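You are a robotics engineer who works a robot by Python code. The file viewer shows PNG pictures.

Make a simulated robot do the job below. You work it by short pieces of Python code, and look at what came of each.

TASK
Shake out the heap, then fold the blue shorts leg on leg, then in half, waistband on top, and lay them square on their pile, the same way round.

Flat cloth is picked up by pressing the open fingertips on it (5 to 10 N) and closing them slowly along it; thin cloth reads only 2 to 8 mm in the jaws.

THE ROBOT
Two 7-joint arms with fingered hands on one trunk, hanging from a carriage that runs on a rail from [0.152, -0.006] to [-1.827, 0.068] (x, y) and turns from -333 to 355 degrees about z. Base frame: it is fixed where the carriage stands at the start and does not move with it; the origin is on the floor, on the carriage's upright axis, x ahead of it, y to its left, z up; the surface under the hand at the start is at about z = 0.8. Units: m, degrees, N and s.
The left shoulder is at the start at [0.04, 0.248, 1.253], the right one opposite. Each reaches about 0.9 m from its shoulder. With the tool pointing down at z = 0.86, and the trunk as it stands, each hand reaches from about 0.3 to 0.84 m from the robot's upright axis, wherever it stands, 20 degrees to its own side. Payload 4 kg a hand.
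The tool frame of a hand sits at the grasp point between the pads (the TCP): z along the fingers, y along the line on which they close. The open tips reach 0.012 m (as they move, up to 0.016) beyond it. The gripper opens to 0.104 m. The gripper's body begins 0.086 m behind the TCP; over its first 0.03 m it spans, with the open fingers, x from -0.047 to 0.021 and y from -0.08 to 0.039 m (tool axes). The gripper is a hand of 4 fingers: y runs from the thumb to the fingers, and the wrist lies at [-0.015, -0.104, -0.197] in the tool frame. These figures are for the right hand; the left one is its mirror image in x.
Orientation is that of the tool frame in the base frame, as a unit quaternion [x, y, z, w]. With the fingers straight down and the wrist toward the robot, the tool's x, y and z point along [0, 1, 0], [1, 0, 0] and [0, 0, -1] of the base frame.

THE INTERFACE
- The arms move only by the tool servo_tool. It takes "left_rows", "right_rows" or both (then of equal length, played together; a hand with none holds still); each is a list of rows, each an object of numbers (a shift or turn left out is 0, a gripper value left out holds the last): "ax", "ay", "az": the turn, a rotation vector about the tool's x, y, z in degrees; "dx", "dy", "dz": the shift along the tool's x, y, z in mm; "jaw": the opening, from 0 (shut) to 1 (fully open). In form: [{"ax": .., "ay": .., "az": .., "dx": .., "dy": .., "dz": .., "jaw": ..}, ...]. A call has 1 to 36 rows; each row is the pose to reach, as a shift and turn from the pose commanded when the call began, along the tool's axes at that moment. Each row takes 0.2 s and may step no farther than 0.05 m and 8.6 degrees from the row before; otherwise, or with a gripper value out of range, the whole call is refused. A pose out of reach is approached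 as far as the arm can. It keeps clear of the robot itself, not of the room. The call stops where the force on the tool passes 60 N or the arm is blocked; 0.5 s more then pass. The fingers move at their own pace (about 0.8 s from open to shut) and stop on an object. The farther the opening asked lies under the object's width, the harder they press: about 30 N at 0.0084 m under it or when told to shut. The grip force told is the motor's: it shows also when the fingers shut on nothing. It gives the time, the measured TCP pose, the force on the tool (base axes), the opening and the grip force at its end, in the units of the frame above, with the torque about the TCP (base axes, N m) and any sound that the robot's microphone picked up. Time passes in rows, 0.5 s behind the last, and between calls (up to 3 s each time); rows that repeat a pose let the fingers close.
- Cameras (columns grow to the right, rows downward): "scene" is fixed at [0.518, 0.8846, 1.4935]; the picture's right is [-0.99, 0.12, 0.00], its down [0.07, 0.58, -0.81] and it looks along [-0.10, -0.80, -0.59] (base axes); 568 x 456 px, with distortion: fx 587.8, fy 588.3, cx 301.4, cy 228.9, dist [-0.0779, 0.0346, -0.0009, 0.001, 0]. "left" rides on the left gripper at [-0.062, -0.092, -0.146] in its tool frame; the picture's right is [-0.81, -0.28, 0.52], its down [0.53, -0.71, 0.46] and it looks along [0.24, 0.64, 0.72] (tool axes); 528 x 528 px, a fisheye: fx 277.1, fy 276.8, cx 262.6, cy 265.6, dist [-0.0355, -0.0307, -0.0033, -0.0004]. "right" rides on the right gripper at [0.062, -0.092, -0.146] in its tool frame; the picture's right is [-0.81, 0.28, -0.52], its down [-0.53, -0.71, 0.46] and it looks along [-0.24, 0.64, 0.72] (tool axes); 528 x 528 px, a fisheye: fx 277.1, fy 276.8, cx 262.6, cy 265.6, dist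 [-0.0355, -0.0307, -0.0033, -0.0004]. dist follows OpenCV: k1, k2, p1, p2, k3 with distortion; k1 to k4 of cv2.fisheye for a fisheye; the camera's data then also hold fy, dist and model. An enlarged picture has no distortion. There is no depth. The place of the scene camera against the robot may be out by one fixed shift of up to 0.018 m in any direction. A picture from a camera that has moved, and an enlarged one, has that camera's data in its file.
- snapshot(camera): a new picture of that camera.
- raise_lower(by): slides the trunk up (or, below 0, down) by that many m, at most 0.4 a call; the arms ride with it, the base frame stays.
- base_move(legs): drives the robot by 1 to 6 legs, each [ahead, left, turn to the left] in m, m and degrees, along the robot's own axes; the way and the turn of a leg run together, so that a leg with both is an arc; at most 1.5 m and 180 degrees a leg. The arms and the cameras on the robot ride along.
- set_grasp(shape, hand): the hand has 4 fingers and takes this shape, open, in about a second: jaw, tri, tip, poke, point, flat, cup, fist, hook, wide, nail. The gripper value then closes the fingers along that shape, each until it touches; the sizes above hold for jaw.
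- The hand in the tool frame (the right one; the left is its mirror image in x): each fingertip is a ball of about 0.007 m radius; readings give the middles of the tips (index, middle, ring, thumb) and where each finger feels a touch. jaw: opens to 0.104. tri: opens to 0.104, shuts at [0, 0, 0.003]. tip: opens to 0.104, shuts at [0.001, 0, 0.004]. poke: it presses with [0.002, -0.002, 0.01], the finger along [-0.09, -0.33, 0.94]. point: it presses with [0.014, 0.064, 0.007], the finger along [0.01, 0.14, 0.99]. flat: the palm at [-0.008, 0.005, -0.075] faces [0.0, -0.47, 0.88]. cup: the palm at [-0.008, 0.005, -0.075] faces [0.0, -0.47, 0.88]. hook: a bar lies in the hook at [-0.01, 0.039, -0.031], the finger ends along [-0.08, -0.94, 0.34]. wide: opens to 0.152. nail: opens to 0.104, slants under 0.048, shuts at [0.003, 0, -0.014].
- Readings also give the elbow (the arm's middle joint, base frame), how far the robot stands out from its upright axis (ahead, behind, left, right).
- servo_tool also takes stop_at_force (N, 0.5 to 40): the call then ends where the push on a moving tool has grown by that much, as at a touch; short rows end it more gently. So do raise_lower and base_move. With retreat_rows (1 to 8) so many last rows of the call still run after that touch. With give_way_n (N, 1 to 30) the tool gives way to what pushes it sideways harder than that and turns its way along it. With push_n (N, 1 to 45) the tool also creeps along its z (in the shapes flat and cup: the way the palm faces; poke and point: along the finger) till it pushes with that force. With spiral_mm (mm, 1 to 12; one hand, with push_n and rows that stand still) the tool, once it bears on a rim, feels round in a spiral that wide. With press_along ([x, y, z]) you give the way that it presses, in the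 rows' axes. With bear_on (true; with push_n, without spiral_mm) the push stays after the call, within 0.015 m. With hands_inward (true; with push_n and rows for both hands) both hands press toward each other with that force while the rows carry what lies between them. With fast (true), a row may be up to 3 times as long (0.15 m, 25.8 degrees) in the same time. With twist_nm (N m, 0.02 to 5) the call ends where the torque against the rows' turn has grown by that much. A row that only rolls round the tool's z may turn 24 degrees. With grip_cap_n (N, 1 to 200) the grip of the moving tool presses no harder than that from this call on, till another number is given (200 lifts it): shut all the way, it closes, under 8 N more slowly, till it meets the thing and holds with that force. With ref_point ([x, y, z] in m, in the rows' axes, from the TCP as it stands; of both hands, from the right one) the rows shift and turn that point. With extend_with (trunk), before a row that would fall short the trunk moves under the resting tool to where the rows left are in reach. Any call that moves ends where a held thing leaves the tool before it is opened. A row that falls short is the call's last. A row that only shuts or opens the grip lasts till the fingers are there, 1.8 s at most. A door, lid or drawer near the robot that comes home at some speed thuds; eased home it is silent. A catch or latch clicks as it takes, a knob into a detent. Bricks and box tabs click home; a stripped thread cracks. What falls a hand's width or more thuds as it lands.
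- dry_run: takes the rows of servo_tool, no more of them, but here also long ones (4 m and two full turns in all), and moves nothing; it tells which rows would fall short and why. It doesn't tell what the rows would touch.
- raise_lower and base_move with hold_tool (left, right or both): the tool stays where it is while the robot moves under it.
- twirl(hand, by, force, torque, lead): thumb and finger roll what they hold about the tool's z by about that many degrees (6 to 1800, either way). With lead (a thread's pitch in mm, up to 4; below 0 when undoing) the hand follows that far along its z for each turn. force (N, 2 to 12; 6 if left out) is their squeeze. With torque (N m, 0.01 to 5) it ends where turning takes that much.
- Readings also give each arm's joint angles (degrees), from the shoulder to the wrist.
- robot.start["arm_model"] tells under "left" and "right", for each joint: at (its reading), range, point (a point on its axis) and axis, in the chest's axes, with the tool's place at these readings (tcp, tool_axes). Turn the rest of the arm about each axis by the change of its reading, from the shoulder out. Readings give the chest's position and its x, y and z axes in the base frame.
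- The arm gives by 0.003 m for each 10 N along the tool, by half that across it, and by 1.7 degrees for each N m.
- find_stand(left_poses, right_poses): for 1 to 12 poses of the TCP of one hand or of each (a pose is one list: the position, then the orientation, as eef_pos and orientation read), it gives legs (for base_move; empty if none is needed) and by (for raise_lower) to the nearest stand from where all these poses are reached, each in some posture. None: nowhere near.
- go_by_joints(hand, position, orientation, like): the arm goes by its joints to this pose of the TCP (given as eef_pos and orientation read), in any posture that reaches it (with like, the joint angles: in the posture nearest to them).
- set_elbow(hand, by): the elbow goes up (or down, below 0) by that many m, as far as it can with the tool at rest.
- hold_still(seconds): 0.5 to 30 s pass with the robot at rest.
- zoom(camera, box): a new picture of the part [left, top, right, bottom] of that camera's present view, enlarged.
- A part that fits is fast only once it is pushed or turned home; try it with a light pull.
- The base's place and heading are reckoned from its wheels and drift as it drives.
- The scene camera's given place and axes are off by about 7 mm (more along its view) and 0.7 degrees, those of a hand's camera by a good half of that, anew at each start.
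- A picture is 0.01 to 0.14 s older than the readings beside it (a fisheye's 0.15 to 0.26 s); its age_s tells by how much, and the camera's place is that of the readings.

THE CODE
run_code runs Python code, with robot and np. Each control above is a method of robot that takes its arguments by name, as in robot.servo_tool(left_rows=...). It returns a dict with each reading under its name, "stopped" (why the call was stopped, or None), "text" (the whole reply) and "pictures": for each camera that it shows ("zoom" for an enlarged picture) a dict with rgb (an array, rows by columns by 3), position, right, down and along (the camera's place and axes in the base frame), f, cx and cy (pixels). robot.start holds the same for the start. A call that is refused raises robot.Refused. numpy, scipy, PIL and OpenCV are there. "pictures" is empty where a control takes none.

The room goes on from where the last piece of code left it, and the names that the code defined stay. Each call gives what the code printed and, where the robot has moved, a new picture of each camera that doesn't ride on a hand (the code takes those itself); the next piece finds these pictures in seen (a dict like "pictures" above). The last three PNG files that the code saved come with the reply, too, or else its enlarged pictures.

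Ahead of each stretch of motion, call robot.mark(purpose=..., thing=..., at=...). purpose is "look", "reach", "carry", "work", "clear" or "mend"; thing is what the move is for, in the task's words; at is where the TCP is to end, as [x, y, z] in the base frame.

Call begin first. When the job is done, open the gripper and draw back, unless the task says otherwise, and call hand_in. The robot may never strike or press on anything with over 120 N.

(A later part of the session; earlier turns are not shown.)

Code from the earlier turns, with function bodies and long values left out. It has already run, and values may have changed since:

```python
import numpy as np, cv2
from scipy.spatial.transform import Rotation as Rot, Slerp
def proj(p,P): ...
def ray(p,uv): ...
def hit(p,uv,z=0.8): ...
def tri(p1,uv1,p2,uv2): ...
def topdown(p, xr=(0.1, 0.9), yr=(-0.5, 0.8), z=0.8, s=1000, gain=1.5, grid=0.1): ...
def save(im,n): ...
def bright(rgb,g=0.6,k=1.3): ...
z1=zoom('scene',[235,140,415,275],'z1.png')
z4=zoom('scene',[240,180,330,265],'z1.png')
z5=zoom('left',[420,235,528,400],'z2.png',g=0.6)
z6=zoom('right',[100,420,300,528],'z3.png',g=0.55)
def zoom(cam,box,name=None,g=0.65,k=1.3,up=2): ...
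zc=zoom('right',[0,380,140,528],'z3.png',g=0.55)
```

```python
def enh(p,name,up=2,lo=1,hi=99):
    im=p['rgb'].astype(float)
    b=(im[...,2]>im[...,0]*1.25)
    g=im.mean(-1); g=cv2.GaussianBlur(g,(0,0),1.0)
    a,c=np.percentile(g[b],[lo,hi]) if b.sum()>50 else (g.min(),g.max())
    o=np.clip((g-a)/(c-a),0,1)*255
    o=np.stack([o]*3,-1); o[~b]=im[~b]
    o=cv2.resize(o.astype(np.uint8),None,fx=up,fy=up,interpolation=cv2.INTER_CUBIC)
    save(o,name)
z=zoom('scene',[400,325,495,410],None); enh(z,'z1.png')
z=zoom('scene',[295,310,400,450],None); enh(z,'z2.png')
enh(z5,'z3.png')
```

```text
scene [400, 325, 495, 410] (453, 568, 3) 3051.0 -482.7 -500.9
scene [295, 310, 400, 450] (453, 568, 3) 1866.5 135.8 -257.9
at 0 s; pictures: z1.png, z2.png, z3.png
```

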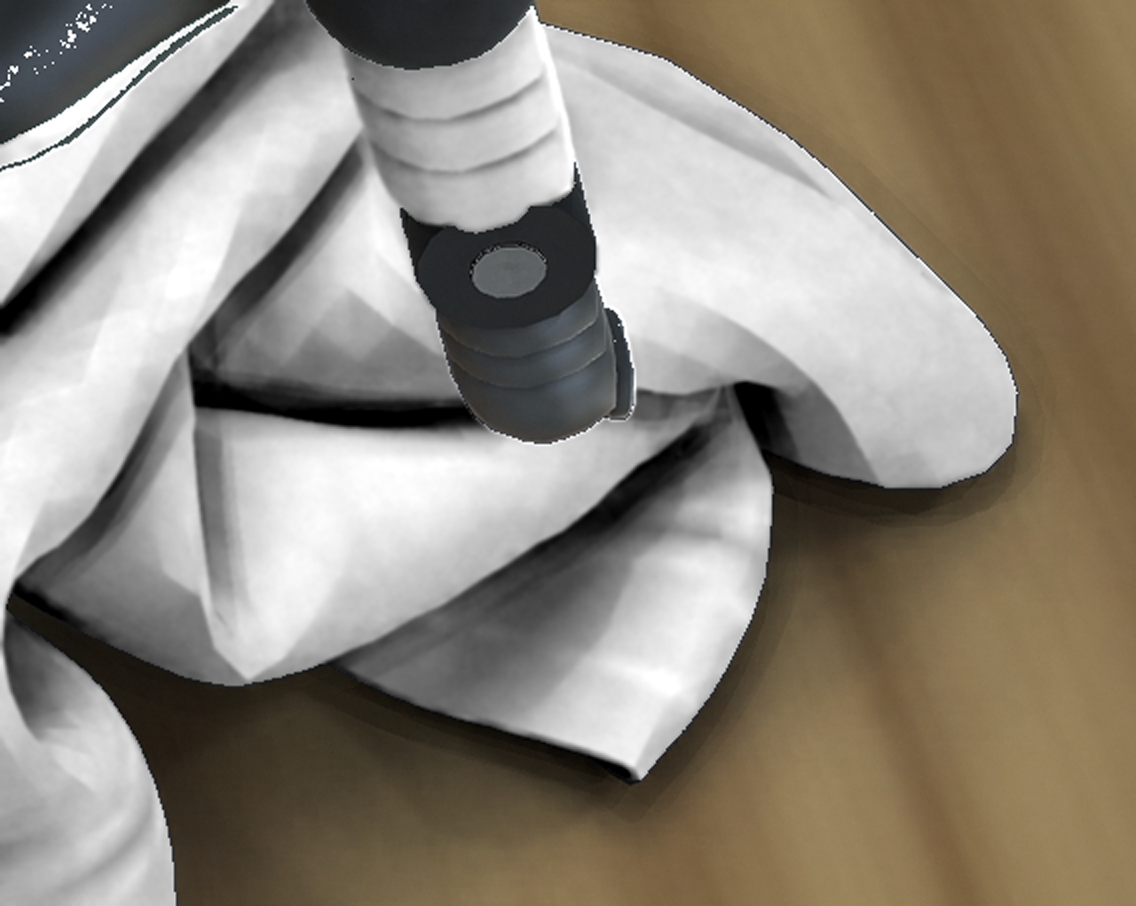

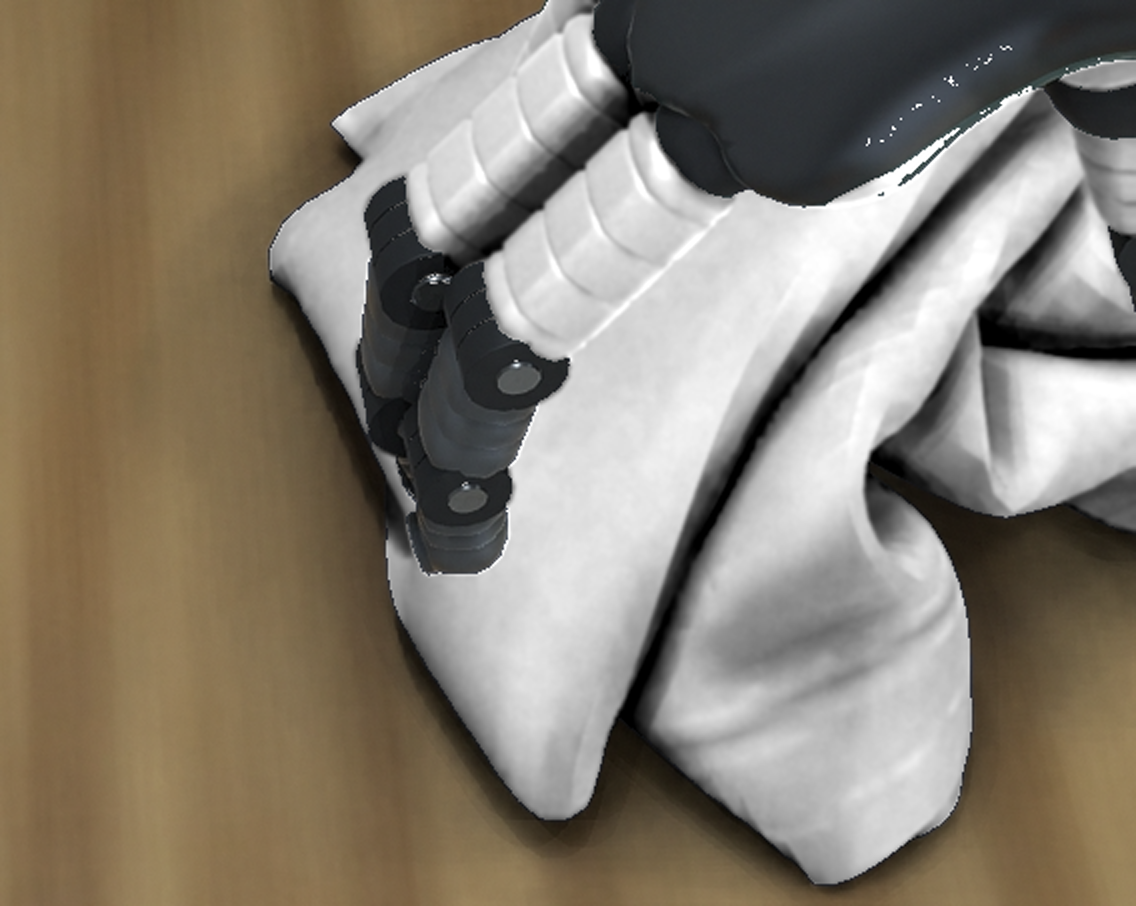

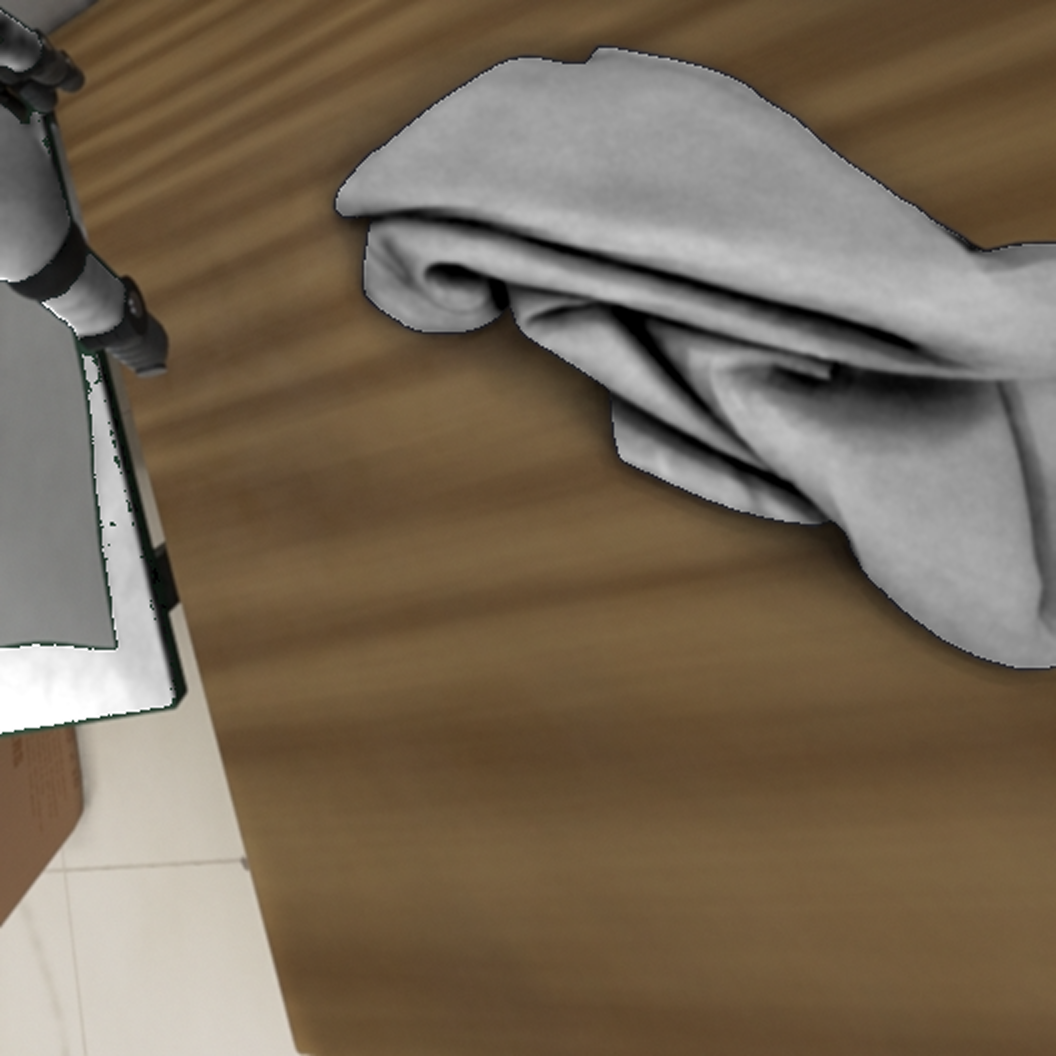

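```python
z=zoom('scene',[350,385,420,452],None); enh(z,'z1.png'); zB=z
z=zoom('left',[398,325,462,389],None); enh(z,'z2.png'); zBl=z
z=zoom('left',[455,355,515,415],None); enh(z,'z3.png'); zAl=z
```

```text
scene [350, 385, 420, 452] (453, 568, 3) 3853.3 -270.1 -1029.5
left [398, 325, 462, 389] (528, 528, 3) 1055.2 -579.9 -206.8
left [455, 355, 515, 415] (528, 528, 3) 307.7 -132.2 -132.2
at 0 s; pictures: z1.png, z2.png, z3.png
```

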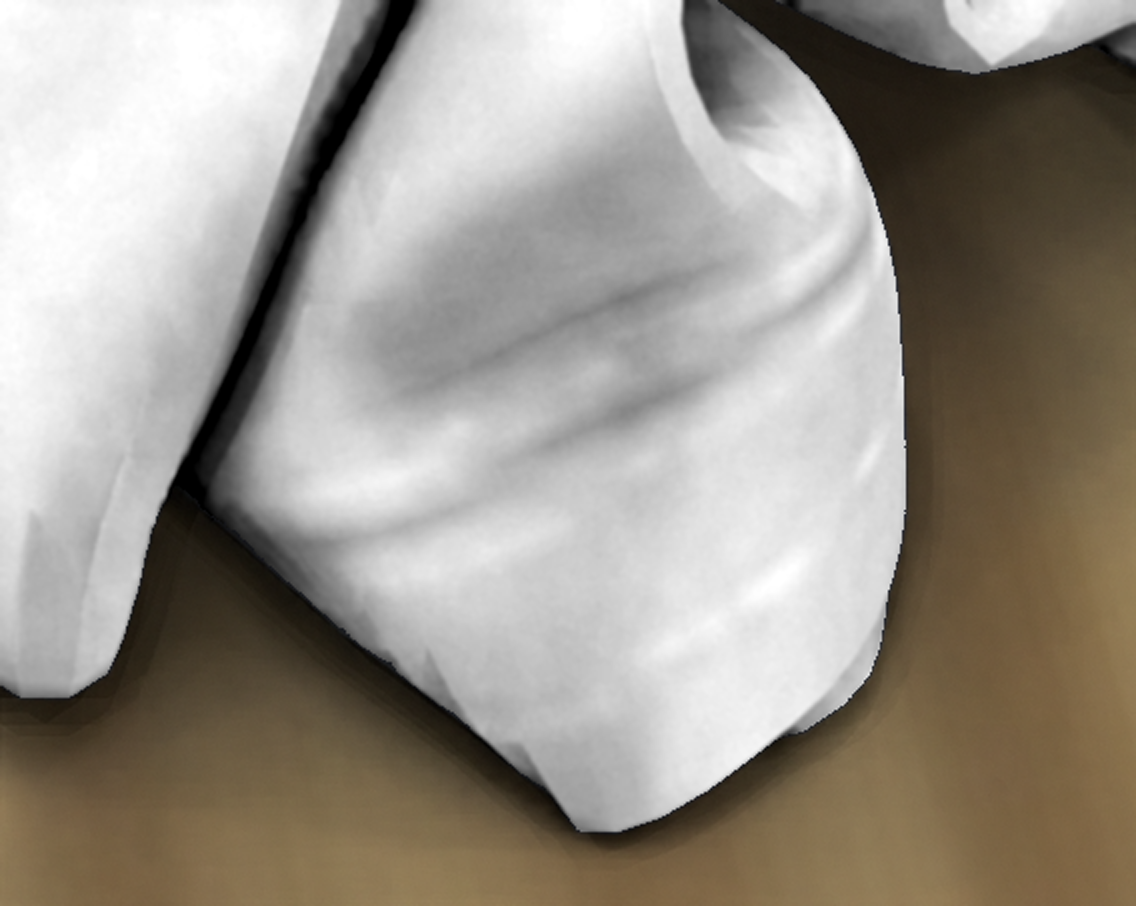

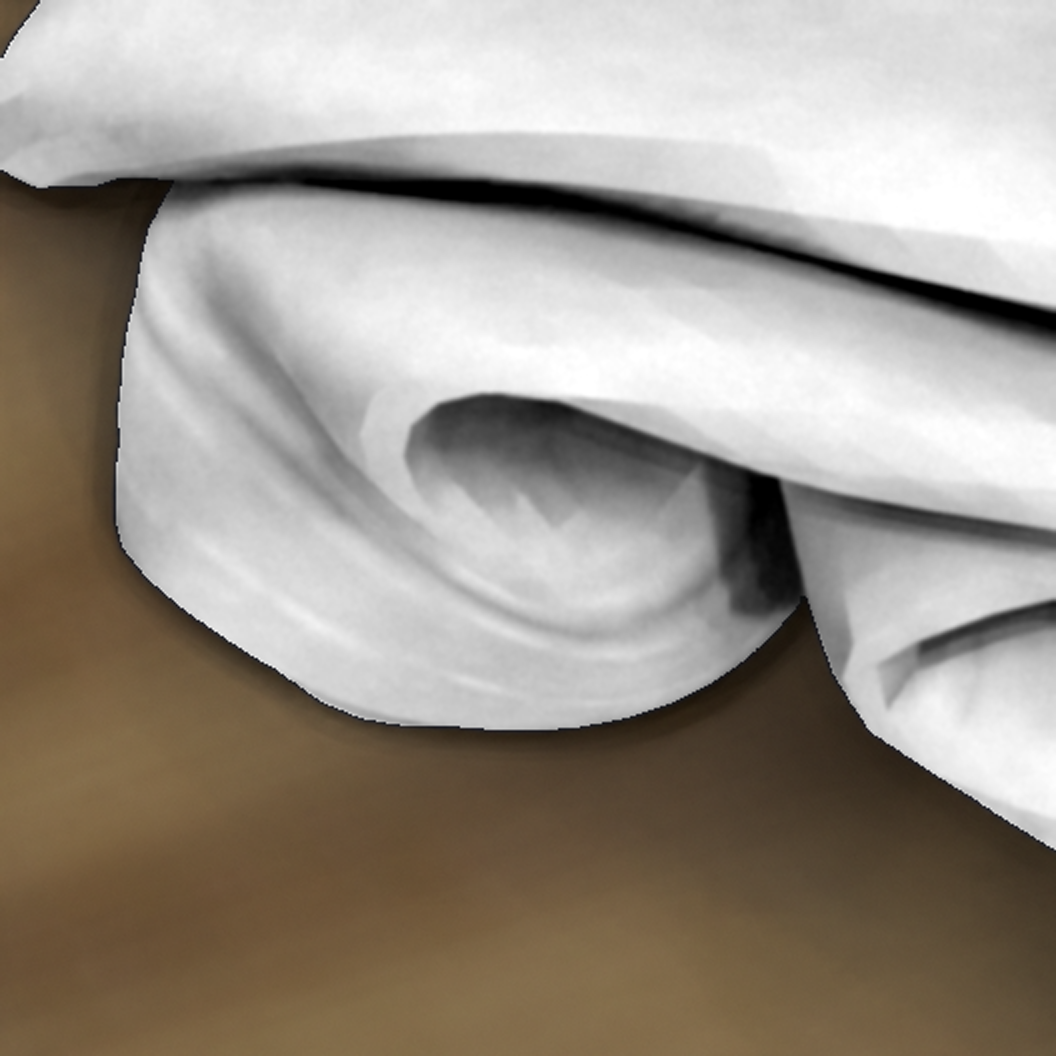

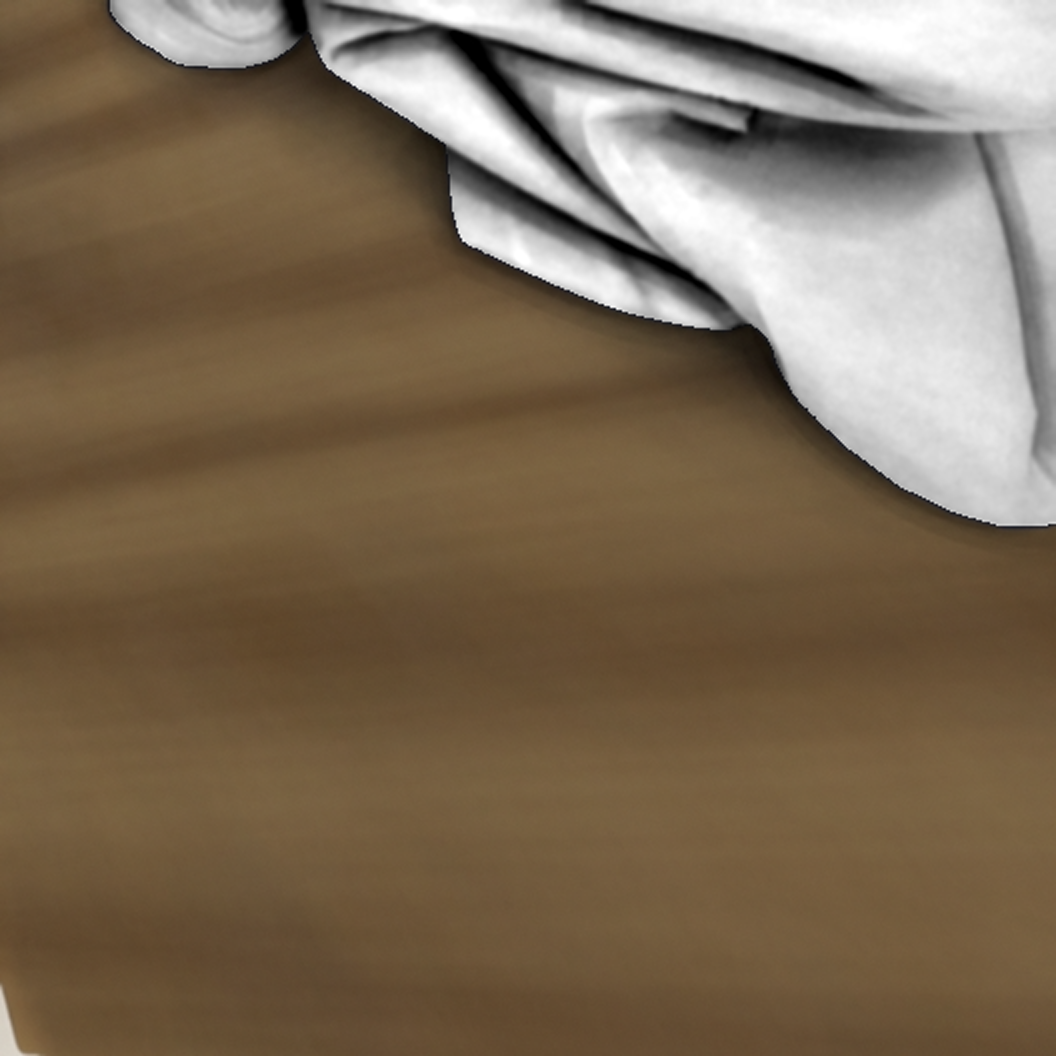

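```python
zs=zoom('scene',[290,300,500,456],None)
a=topdown(zs,xr=(0.12,0.48),yr=(0.14,0.5),z=0.805,s=1700,gain=2,grid=0.05)
b=topdown(z5,xr=(0.12,0.48),yr=(0.14,0.5),z=0.805,s=1700,gain=2.5,grid=0.05)
save(np.hstack([a,b]),'z1.png')
a=topdown(z6,xr=(0.15,0.6),yr=(-0.4,0.3),z=0.805,s=1500,gain=2.5,grid=0.05); save(a,'z2.png')
a=topdown(z1,xr=(0.15,0.6),yr=(-0.4,0.3),z=0.83,s=1500,gain=2.5,grid=0.05); save(a,'z3.png')
# pile top corners by two views
print(tri(z4,(140/2,192/2),z6,(882/2,539/2)), tri(z4,(513/2,760/2),z6,(582/2,573/2)), tri(z4,(510/2,842/2),z6,(588/2,560/2)))
print(tri(z1,(73,109),z6,(988/2,641/2)),tri(z1,(80,98),z6,(1005/2,658/2)))
```

```text
scene [290, 300, 500, 456] (453, 568, 3) 1561.4 30.8 -175.4
(array([ 0.51207795, -0.14487523,  0.8294699 ]), np.float64(0.0017738240852954318)) (array([0.45638205, 0.03248263, 0.82213688]), np.float64(0.0003103210081548233)) (array([0.45764015, 0.03172102, 0.80326828]), np.float64(0.001119315809789608))
(array([ 0.47842339, -0.25266892,  0.83128994]), np.float64(0.0011372881337021416)) (array([ 0.47223167, -0.27295253,  0.82824001]), np.float64(0.0013536597482351343))
at 0 s; pictures: z1.png, z2.png, z3.png
```

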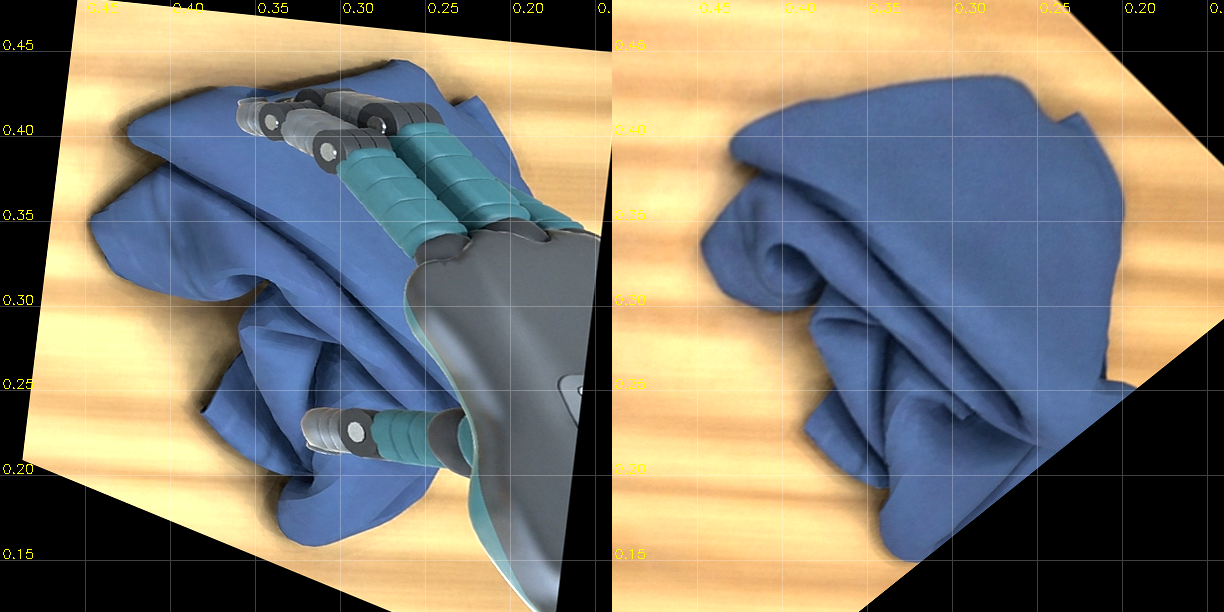

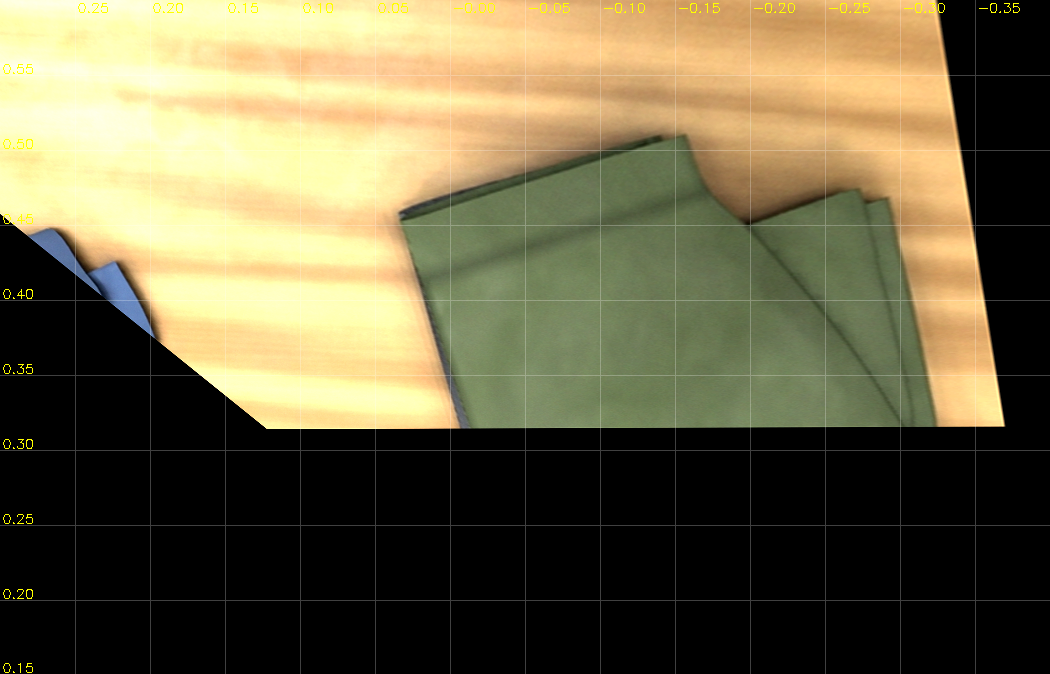

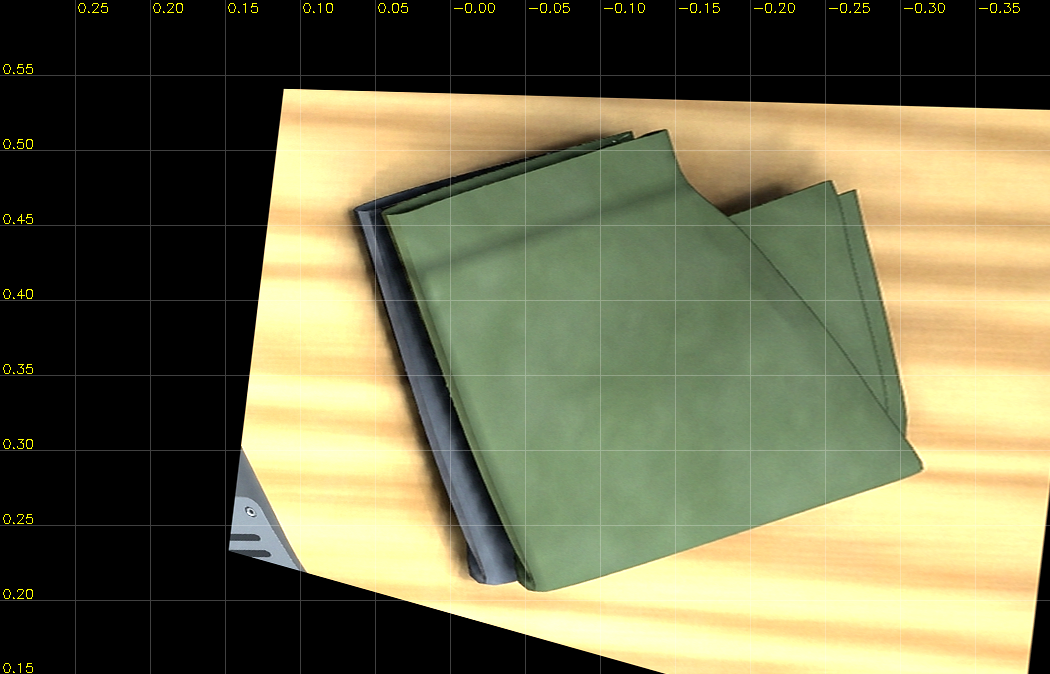

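```python
from scipy.optimize import least_squares
from scipy.interpolate import PchipInterpolator
AM=robot.start['arm_model']
def fk(hand,q):
    m=AM[hand]; R=np.eye(3); t=np.zeros(3); pts=[]
    for i in range(7):
        a=np.array(m['axis'][i]); p=np.array(m['point'][i])
        pts.append(R@p+t)
        Ri=Rot.from_rotvec(a/np.linalg.norm(a)*np.radians(q[i]-m['at'][i])).as_matrix()
        t=R@(p-Ri@p)+t; R=R@Ri
    return R@np.array(m['tcp'])+t, R@np.array(m['tool_axes']).T, np.array(pts)
def Rz(a): return Rot.from_euler('z',a,degrees=True).as_matrix()
R0=np.array([[0,1,0],[1,0,0],[0,0,-1.]]).T
def ori(yaw=0,pitch=0,roll=0):
    # pitch>0: fingers tilt forward (away), roll>0: fingers tilt to the left
    return Rz(yaw)@Rot.from_euler('x',roll,degrees=True).as_matrix()@Rot.from_euler('y',-pitch,degrees=True).as_matrix()@R0
def ik(hand,pos,R,stand,q0=None,w=0.002):
    bx,hd,cz=stand; C=np.array([bx,-0.037*bx,cz]); Rc=Rz(hd)
    p=Rc.T@(np.array(pos)-C); Rr=Rc.T@R
    rg=np.array(AM[hand]['range']); mid=rg.mean(1); half=(rg[:,1]-rg[:,0])/2
    if q0 is None: q0=AM[hand]['at']
    q0=np.clip(q0,rg[:,0]+2.1,rg[:,1]-2.1)
    def f(q):
        a,B,_=fk(hand,q)
        return np.r_[(a-p),0.2*Rot.from_matrix(B@Rr.T).as_rotvec(),w*((q-mid)/half)**3]
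    s=least_squares(f,q0,bounds=(rg[:,0]+2,rg[:,1]-2),x_scale=50,max_nfev=60)
    a,B,pts=fk(hand,s.x)
    return s.x,np.linalg.norm(a-p),np.degrees(Rot.from_matrix(B@Rr.T).magnitude()),(Rc@pts.T).T+C
def chk(hand,pos,R,stand,q0=None):
    q,e,ea,pts=ik(hand,pos,R,stand,q0)
    print(hand,np.round(pos,2),'err %.3f %.1f'%(e,ea),np.round(q).astype(int),'elbow',np.round(pts[3],2))
    return q
print(fk('left',AM['left']['at'])[1], ori())
for st in [(0,0,1.25),(-0.15,20,1.25),(-0.15,30,1.3),(-0.05,35,1.3),(-0.25,30,1.3)]:
    print(st)
    chk('left',[0.238,0.358,0.81],ori(25),st)
    chk('left',[0.15,0.5,0.82],ori(0),st)
    chk('right',[0.15,0.14,0.82],ori(0),st)
    chk('left',[0.62,0.5,1.3],ori(0,60),st)
    chk('right',[0.62,0.14,1.3],ori(0,60),st)
    chk('left',[0.62,0.6,0.81],ori(0,0),st)
```

```text
[[ 8.e-04  1.e+00  1.e-04]
 [ 1.e+00 -8.e-04 -2.e-04]
 [-2.e-04  1.e-04 -1.e+00]] [[ 0.  1.  0.]
 [ 1.  0.  0.]
 [ 0.  0. -1.]]
(0, 0, 1.25)
left [0.24 0.36 0.81] err 0.006 0.4 [-55   5  17 142   3 -53  23] elbow [-0.21  0.28  1.04]
left [0.15 0.5  0.82] err 0.000 0.0 [-44  -6  59 128  63 -72 -51] elbow [-0.18  0.24  1.01]
right [0.15 0.14 0.82] err 0.000 0.0 [  63  -21 -123  110 -145  108  -40] elbow [ 0.3  -0.11  1.1 ]
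left [0.62 0.5  1.3 ] err 0.000 0.0 [  9  68  15 108  45 -25  26] elbow [0.09 0.55 1.14]
right [0.62 0.14 1.3 ] err 0.000 0.0 [ 127   -5 -116   91 -150   82  -64] elbow [ 0.3  -0.19  1.43]
left [0.62 0.6  0.81] err 0.000 0.0 [ 35  45 -17  45  63 -49 -28] elbow [0.2  0.47 1.07]
(-0.15, 20, 1.25)
left [0.24 0.36 0.81] err 0.000 0.0 [ 20  46 -50 114  12 -70  62] elbow [-0.17  0.49  1.03]
left [0.15 0.5  0.82] err 0.000 0.0 [-14  60  -7 113  51 -46   5] elbow [-0.3   0.51  1.08]
right [0.15 0.14 0.82] err 0.000 0.0 [  85    0 -126  115 -134   91  -32] elbow [ 0.27 -0.08  1.2 ]
left [0.62 0.5  1.3 ] err 0.000 0.0 [ 94  26 -86  43  13   3  75] elbow [0.05 0.46 1.27]
right [0.62 0.14 1.3 ] err 0.000 0.0 [ 122   17 -126   83 -159   74  -69] elbow [ 0.26 -0.19  1.4 ]
left [0.62 0.6  0.81] err 0.112 17.8 [ 65   9 -41  10  60 -22 -32] elbow [0.08 0.38 1.14]
(-0.15, 30, 1.3)
left [0.24 0.36 0.81] err 0.000 0.0 [ 23  31 -54  99   8 -64  52] elbow [-0.2   0.43  1.04]
left [0.15 0.5  0.82] err 0.000 0.0 [ 11  50 -33  99  50 -45  -3] elbow [-0.3   0.48  1.09]
right [0.15 0.14 0.82] err 0.000 0.0 [  79    6 -131  113 -138   91  -24] elbow [ 0.29 -0.04  1.22]
left [0.62 0.5  1.3 ] err 0.012 1.6 [ 85  -5 -19  11 114 -20 -94] elbow [0.06 0.37 1.3 ]
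right [0.62 0.14 1.3 ] err 0.000 0.0 [ 124   30 -135   96 -162   82  -63] elbow [ 0.3  -0.18  1.45]
left [0.62 0.6  0.81] err 0.165 21.1 [ 62  -2 -29  10  45 -17 -34] elbow [0.03 0.37 1.17]
(-0.05, 35, 1.3)
left [0.24 0.36 0.81] err 0.000 0.0 [  9  36 -47 112   5 -63  46] elbow [-0.21  0.4   1.03]
left [0.15 0.5  0.82] err 0.000 0.0 [  0  57 -27 107  54 -41  -8] elbow [-0.29  0.46  1.11]
right [0.15 0.14 0.82] err 0.000 0.0 [  74   -6 -131  114 -131   99  -10] elbow [0.34 0.04 1.19]
left [0.62 0.5  1.3 ] err 0.000 0.0 [ 72  15 -50  56  84 -12 -29] elbow [0.06 0.46 1.22]
right [0.62 0.14 1.3 ] err 0.000 0.0 [ 131   36 -135  117 -159   99  -63] elbow [ 0.41 -0.19  1.46]
left [0.62 0.6  0.81] err 0.112 16.9 [ 61  -3 -36  10  55 -22 -40] elbow [0.1  0.37 1.17]
(-0.25, 30, 1.3)
left [0.24 0.36 0.81] err 0.000 0.0 [ 38  19 -61  78  13 -60  52] elbow [-0.2   0.42  1.06]
left [0.15 0.5  0.82] err 0.000 0.0 [ 30  39 -46  82  50 -46  -2] elbow [-0.3   0.48  1.08]
right [0.15 0.14 0.82] err 0.000 0.0 [  78   20 -126  109 -145   85  -40] elbow [ 0.22 -0.11  1.22]
left [0.62 0.5  1.3 ] err 0.096 7.7 [ 88  -7 -67  10  21   8  47] elbow [-0.03  0.35  1.3 ]
right [0.62 0.14 1.3 ] err 0.000 0.0 [ 118   25 -138   73 -162   65  -62] elbow [ 0.21 -0.15  1.42]
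left [0.62 0.6  0.81] err 0.242 25.5 [ 64  -3 -53  10  55 -12 -20] elbow [-0.06  0.36  1.18]
at 0 s; pictures: none, as the robot has not moved
```

```python
S={'r':robot.start}
def upd(r,show=True):
    S['r']=r
    if show:
        print('t',r['clock'],'stopped:',r['stopped'],'base',r.get('robot x, y, heading'),'chest z',r['chest position'][2])
        for h in ['left','right']:
            print(' ',h,r[h+'_eef_pos'],'F',r[h+'_force'],'w',r[h+'_gripper_width'],'g',r[h+'_grip_force'],'q',np.round(r[h+'_joint angles']).astype(int).tolist(),'elb',np.round(r[h+'_elbow'],2).tolist())
        for l in r['text'].split('\n'):
            if any(k in l for k in ['touch','sound','short','heard','note']): print('  >',l)
    return r
def pose(h):
    r=S['r']; return np.array(r[h+'_eef_pos']),Rot.from_quat(r[h+'_orientation']).as_matrix()
def stand():
    r=S['r']; b=r['robot x, y, heading']; return (b[0],b[2],r['chest position'][2])
def snap(c):
    return robot.snapshot(camera=c)['pictures'][c]
robot.mark(purpose='reach',thing='the heap (blue shorts)',at=[0.03,0.62,1.05])
r=upd(robot.base_move(legs=[[-0.10,0.0037,0],[0,0,25]]))
print(r['text'])
zs=zoom('scene',[290,290,505,456],'z1.png')
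enh(zs,'z2.png')
```

```text
t 2.6 stopped: None base [-0.1022, 0.0067, 24.6] chest z 1.2529
  left [0.0333, 0.6248, 1.0512] F [0.3, 0.8, -0.3] w 0.1034 g 0.0 q [-25, 48, 50, 126, 65, -86, 1] elb [-0.33, 0.45, 1.06]
  right [0.4792, 0.2708, 1.0948] F [0.1, 0.4, -0.4] w 0.1037 g 0.0 q [93, 18, -88, 83, -122, 78, -112] elb [0.36, -0.14, 1.27]
clock: 2.6
left_eef_pos: [0.0333, 0.6248, 1.0512]
left_orientation: [0.542, 0.84, 0.0, 0.0]
left_force: [0.3, 0.8, -0.3]
left_wrist_torque: [0.02, -0.01, 0.01]
left_gripper_width: 0.1034
left_grip_force: 0.0
left_shape: jaw
left_fingertips: [[-0.006, 0.0577, 0.0031], [0.0116, 0.0586, 0.0044], [0.0285, 0.0599, 0.0], [0.0, -0.0585, 0.0021]]
left_joint angles: [-25.0, 48.2, 49.9, 125.7, 64.6, -86.5, 1.2]
left_elbow: [-0.3325, 0.4526, 1.0649]
right_eef_pos: [0.4792, 0.2708, 1.0948]
right_orientation: [0.54, 0.842, 0.0, 0.0]
right_force: [0.1, 0.4, -0.4]
right_wrist_torque: [-0.02, -0.02, -0.02]
right_gripper_width: 0.1037
right_grip_force: 0.0
right_shape: jaw
right_fingertips: [[0.0061, 0.058, 0.0029], [-0.0111, 0.0591, 0.004], [-0.0284, 0.0593, -0.0004], [0.0004, -0.0592, 0.002]]
right_joint angles: [92.8, 17.7, -87.7, 83.1, -121.7, 78.4, -112.0]
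right_elbow: [0.3569, -0.1359, 1.2697]
trunk travel left (down, up): [-0.375, 0.388]
robot x, y, heading: [-0.1022, 0.0067, 24.6]
stands out: [0.712, 0.102, 0.594, 0.385]
chest position: [-0.0996, 0.0033, 1.2529]
chest axes: [[0.91, 0.4147, 0.0001], [-0.4147, 0.91, -0.0001], [-0.0001, 0.0, 1.0]]
scene [290, 290, 505, 456] (453, 568, 3) 1524.6 30.1 -153.0
at 3 s; pictures: scene, z1.png, z2.png
```

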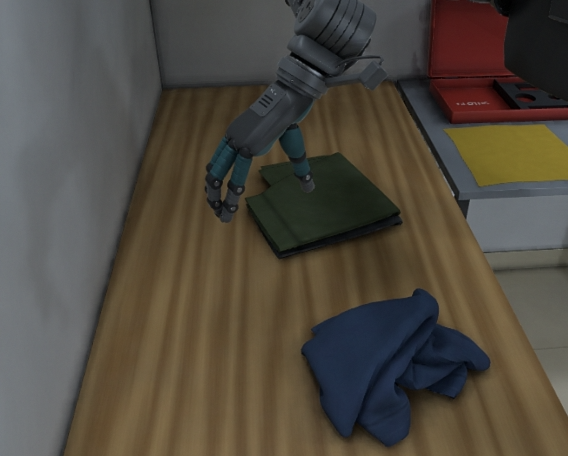

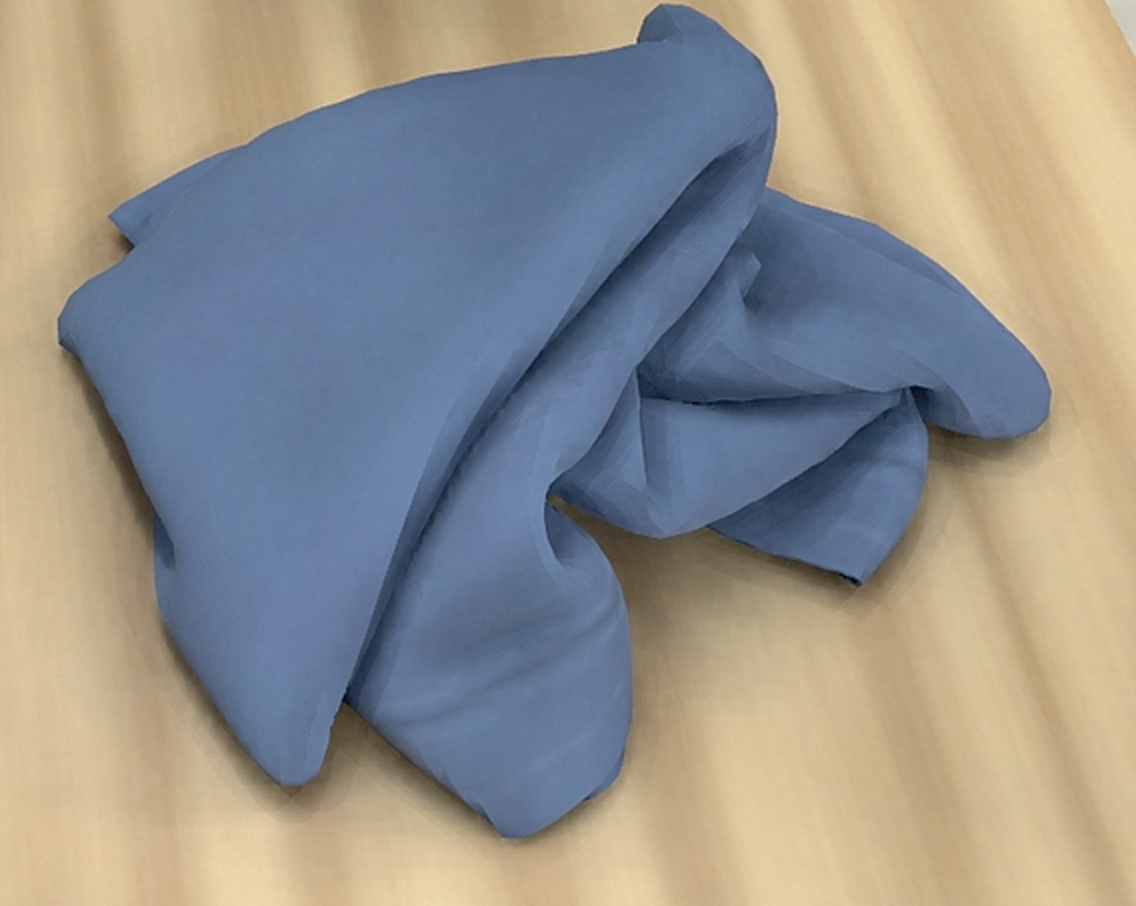

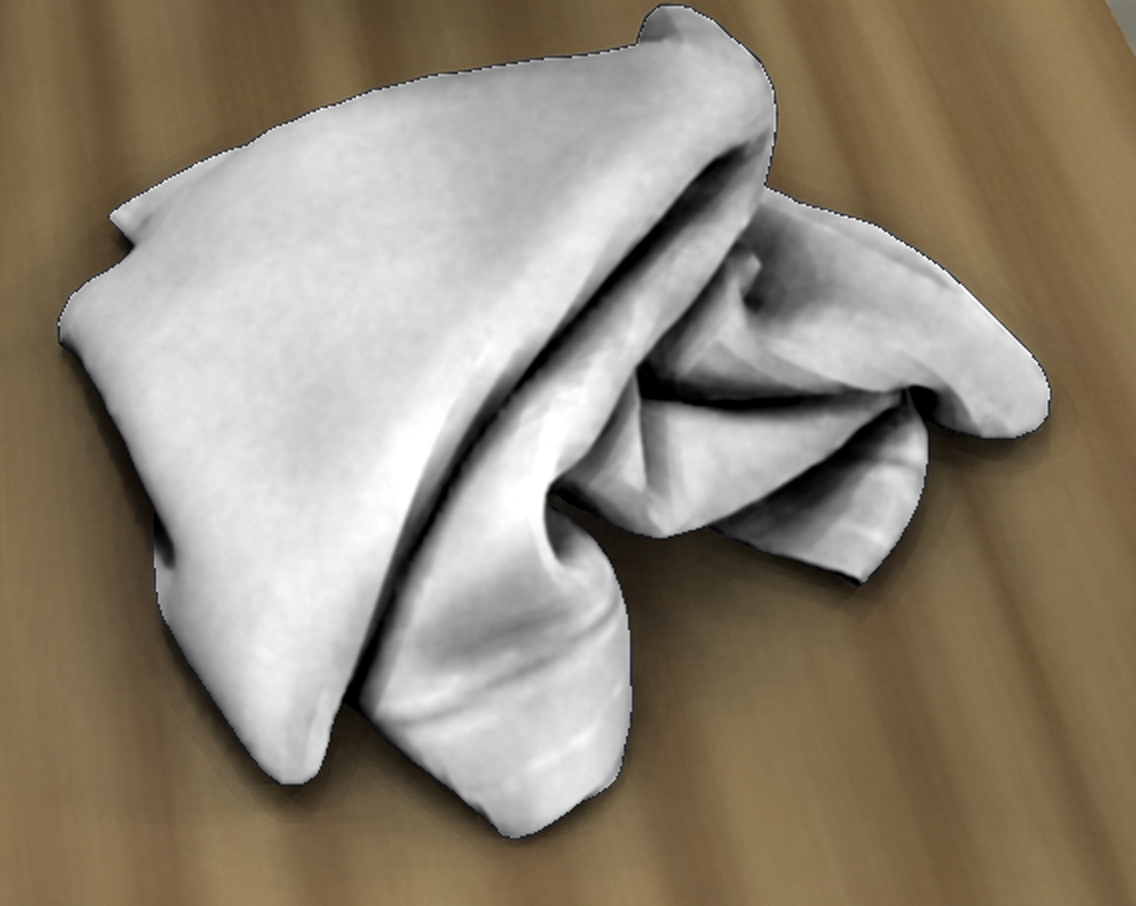

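```python
print('A',tri(zs,(861/2,582/2),zAl,(462/2,240/2)))
print('A side',hit(zs,[(712/2,528/2),(925/2,460/2),(900/2,400/2),(800/2,478/2),(850/2,520/2)],0.806))
print('fold tip',tri(zs,(660/2,530/2),zAl,(327/2,68/2)))
print('C',tri(zs,(110/2,217/2),zc,(155/2,319/2)))
print('D',tri(zs,(62/2,318/2),zc,(88/2,190/2)))
pl=snap('left'); pr=snap('right')
save(np.hstack([bright(pl['rgb']),bright(pr['rgb'])]),'z1.png')
z=zoom('right',[0,380,250,528],'z2.png')
```

```text
A (array([0.23281025, 0.38503905, 0.80763807]), np.float64(0.010395888452220968))
A side [[0.27223373 0.35940086 0.806     ]
 [0.20500194 0.34332264 0.806     ]
 [0.20457683 0.32115663 0.806     ]
 [0.24239618 0.34534022 0.806     ]
 [0.23315025 0.36129521 0.806     ]]
fold tip (array([0.29242118, 0.38641539, 0.8382399 ]), np.float64(0.012398887898775662))
C (array([0.42448318, 0.22228012, 0.80664042]), np.float64(0.002665639226575505))
D (array([0.44555428, 0.26383711, 0.80872685]), np.float64(0.004892355216616457))
right [0, 380, 250, 528] (528, 528, 3) 251.9 540.0 -12.4
at 3 s; pictures: z1.png, z2.png
```

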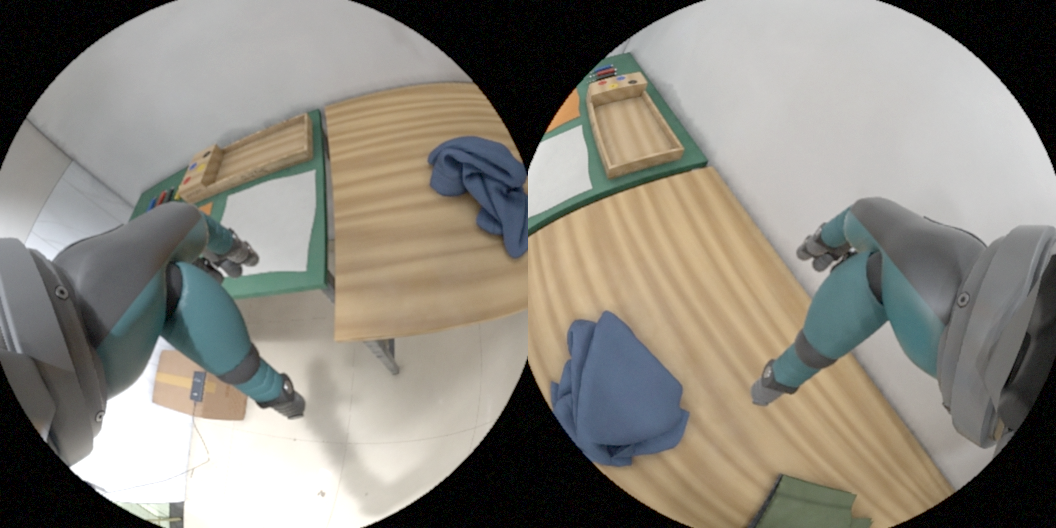

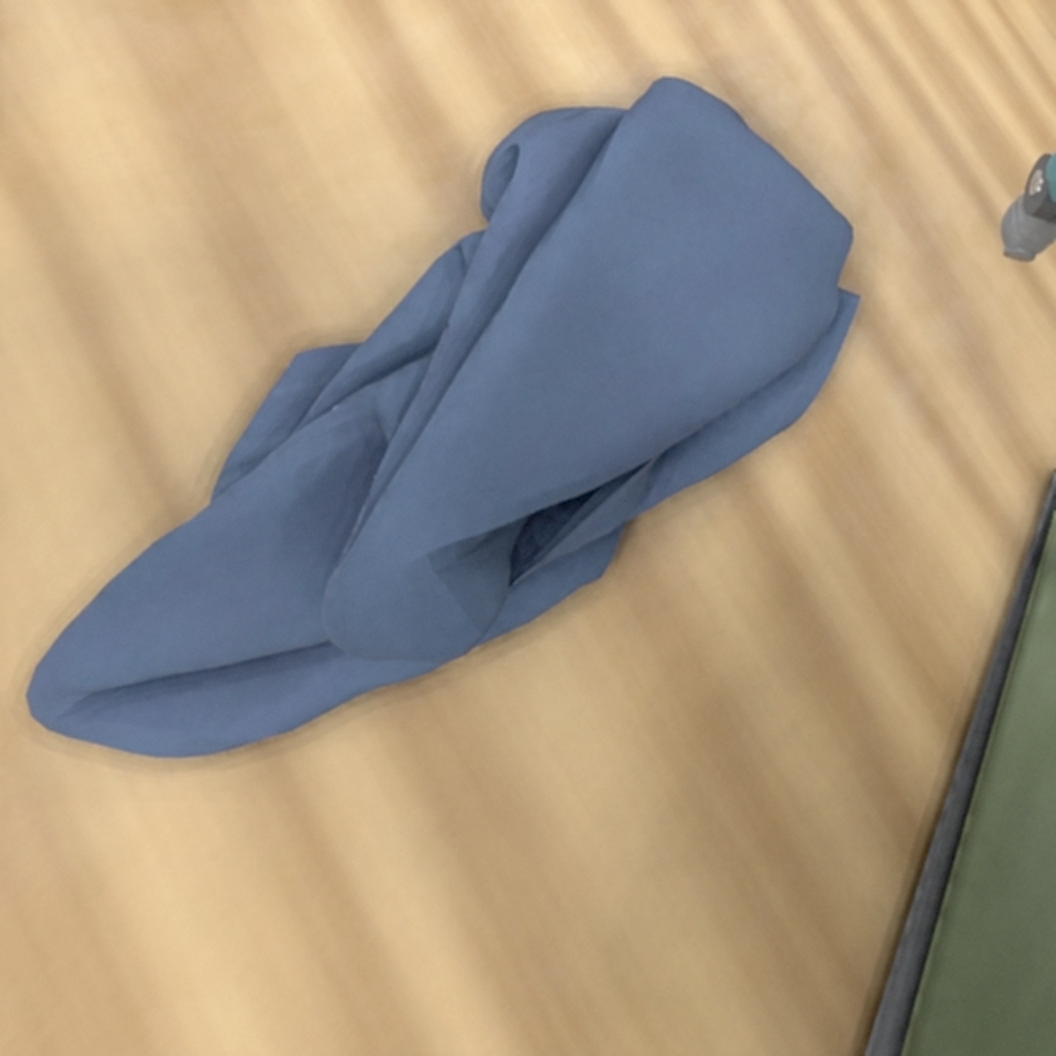

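```python
JAW={'left':1.0,'right':1.0}
def curve(h,wps,M=400):
    p0,Rr=pose(h)
    P=[p0];Rs=[Rr];J=[JAW[h]]
    for w in wps:
        P.append(np.array(w[0],float) if w[0] is not None else P[-1]); Rs.append(w[1] if len(w)>1 and w[1] is not None else Rs[-1]); J.append(w[2] if len(w)>2 and w[2] is not None else J[-1])
    return np.array(P),Rot.from_matrix(np.array(Rs)),np.array(J)
def plan(step=0.04,astep=7.0,ease=True,nmin=2,**hw):
    # hw: hand -> waypoints (pos,R,jaw); both hands pass their k-th waypoints together
    C={h:curve(h,w) for h,w in hw.items()}
    K=len(next(iter(hw.values())))
    seg=np.zeros(K)
    for h,(P,Rs,J) in C.items():
        for k in range(K):
            seg[k]=max(seg[k],np.linalg.norm(P[k+1]-P[k])/step,np.degrees((Rs[k+1]*Rs[k].inv()).magnitude())/astep,abs(J[k+1]-J[k])/0.3,0.3)
    T=np.r_[0,np.cumsum(seg)]
    N=max(nmin,int(np.ceil(T[-1]+(1.5 if ease else 0))))
    while True:
        w=np.ones(N)
        if ease and N>=4: w[0]=w[-1]=0.4; w[1]=w[-2]=0.8
        s=np.minimum(np.cumsum(w)/w.sum()*T[-1],T[-1]); out={}; ok=True
        for h,(P,Rs,J) in C.items():
            pp=PchipInterpolator(T,P)(s); rr=Slerp(T,Rs)(s); jj=np.interp(s,T,J)
            dp=np.linalg.norm(np.diff(np.vstack([P[0],pp]),axis=0),axis=1).max()
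            al=Rot.concatenate([Rs[0],rr]); da=np.degrees((al[1:]*al[:-1].inv()).magnitude()).max()
            if dp>min(0.049,step*1.2) or da>8.4: ok=False
            out[h]=(pp,rr,jj)
        if ok: return out
        N+=1
def torows(h,pp,rr,jj,ref=None):
    p0,R_=ref if ref is not None else pose(h); rows=[]
    for i in range(len(pp)):
        d=R_.T@(pp[i]-p0)*1000; a=np.degrees(Rot.from_matrix(R_.T@rr[i].as_matrix()).as_rotvec())
        rows.append(dict(dx=float(d[0]),dy=float(d[1]),dz=float(d[2]),ax=float(a[0]),ay=float(a[1]),az=float(a[2]),jaw=float(np.clip(jj[i],0,1))))
    return rows
def play(out,dry=False,show=True,**kw):
    N=len(next(iter(out.values()))[0]); nch=int(np.ceil(N/36)); idx=np.array_split(np.arange(N),nch)
    if dry:
        a={h+'_rows':torows(h,*[x[idx[0]] for x in o]) for h,o in out.items()}
        r=robot.dry_run(**a); print('N',N,r['text']); return r
    for ii in idx:
        a={h+'_rows':torows(h,*[x[ii] for x in o]) for h,o in out.items()}
        r=upd(robot.servo_tool(**a,**kw),show)
        for h,o in out.items(): JAW[h]=float(np.clip(o[2][ii[-1]],0,1))
        if r['stopped']: break
    return r
out=plan(left=[([0.17,0.44,0.95],ori(25),0.6),([0.232,0.364,0.865],ori(25),0.42)])
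play(out,dry=True)
robot.mark(purpose='reach',thing='corner of the blue shorts',at=[0.232,0.364,0.865])
r=play(out)
print(r['left_fingertips'])
pl=snap('left'); ps=snap('scene')
def tips(h):
    p,R_=pose(h); return p+np.array(S['r'][h+'_fingertips'])@R_.T
def drawpts(p,P,up=2,col=(255,0,0)):
    im=cv2.resize(bright(p['rgb']),None,fx=up,fy=up,interpolation=cv2.INTER_CUBIC)
    for u,v in proj(p,np.array(P)): cv2.circle(im,(int((u+.5)*up),int((v+.5)*up)),4,col,1)
    return im
T=tips('left'); Tg=T.copy(); Tg[:,2]=0.805
save(drawpts(pl,np.vstack([T,Tg])),'z1.png')
z=zoom('scene',[380,270,520,410],None); save(drawpts(z,np.vstack([T,Tg])),'z2.png')
```

```text
N 12 every row is in reach
left fingertips at the last pose, as now bent (base frame): [[0.288, 0.385, 0.862], [0.282, 0.4, 0.861], [0.276, 0.416, 0.865], [0.18, 0.34, 0.863]]
t 5.4 stopped: None base [-0.1022, 0.0067, 24.6] chest z 1.2529
  left [0.2344, 0.3654, 0.8644] F [-0.2, 0.7, 0.2] w 0.0429 g 0.0 q [4, 36, -29, 125, 10, -79, 42] elb [-0.2, 0.43, 0.98]
  right [0.4765, 0.27, 1.0946] F [0.2, 0.0, -0.7] w 0.1037 g 0.1 q [93, 18, -88, 83, -122, 78, -112] elb [0.36, -0.14, 1.27]
[[-0.0056, 0.0296, 0.0039], [0.011, 0.0293, 0.0033], [0.0278, 0.0303, 0.0005], [-0.0003, -0.0294, 0.0038]]
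scene [380, 270, 520, 410] (453, 568, 3) 1863.1 -192.9 -130.5
at 5 s; pictures: scene, z1.png, z2.png
```

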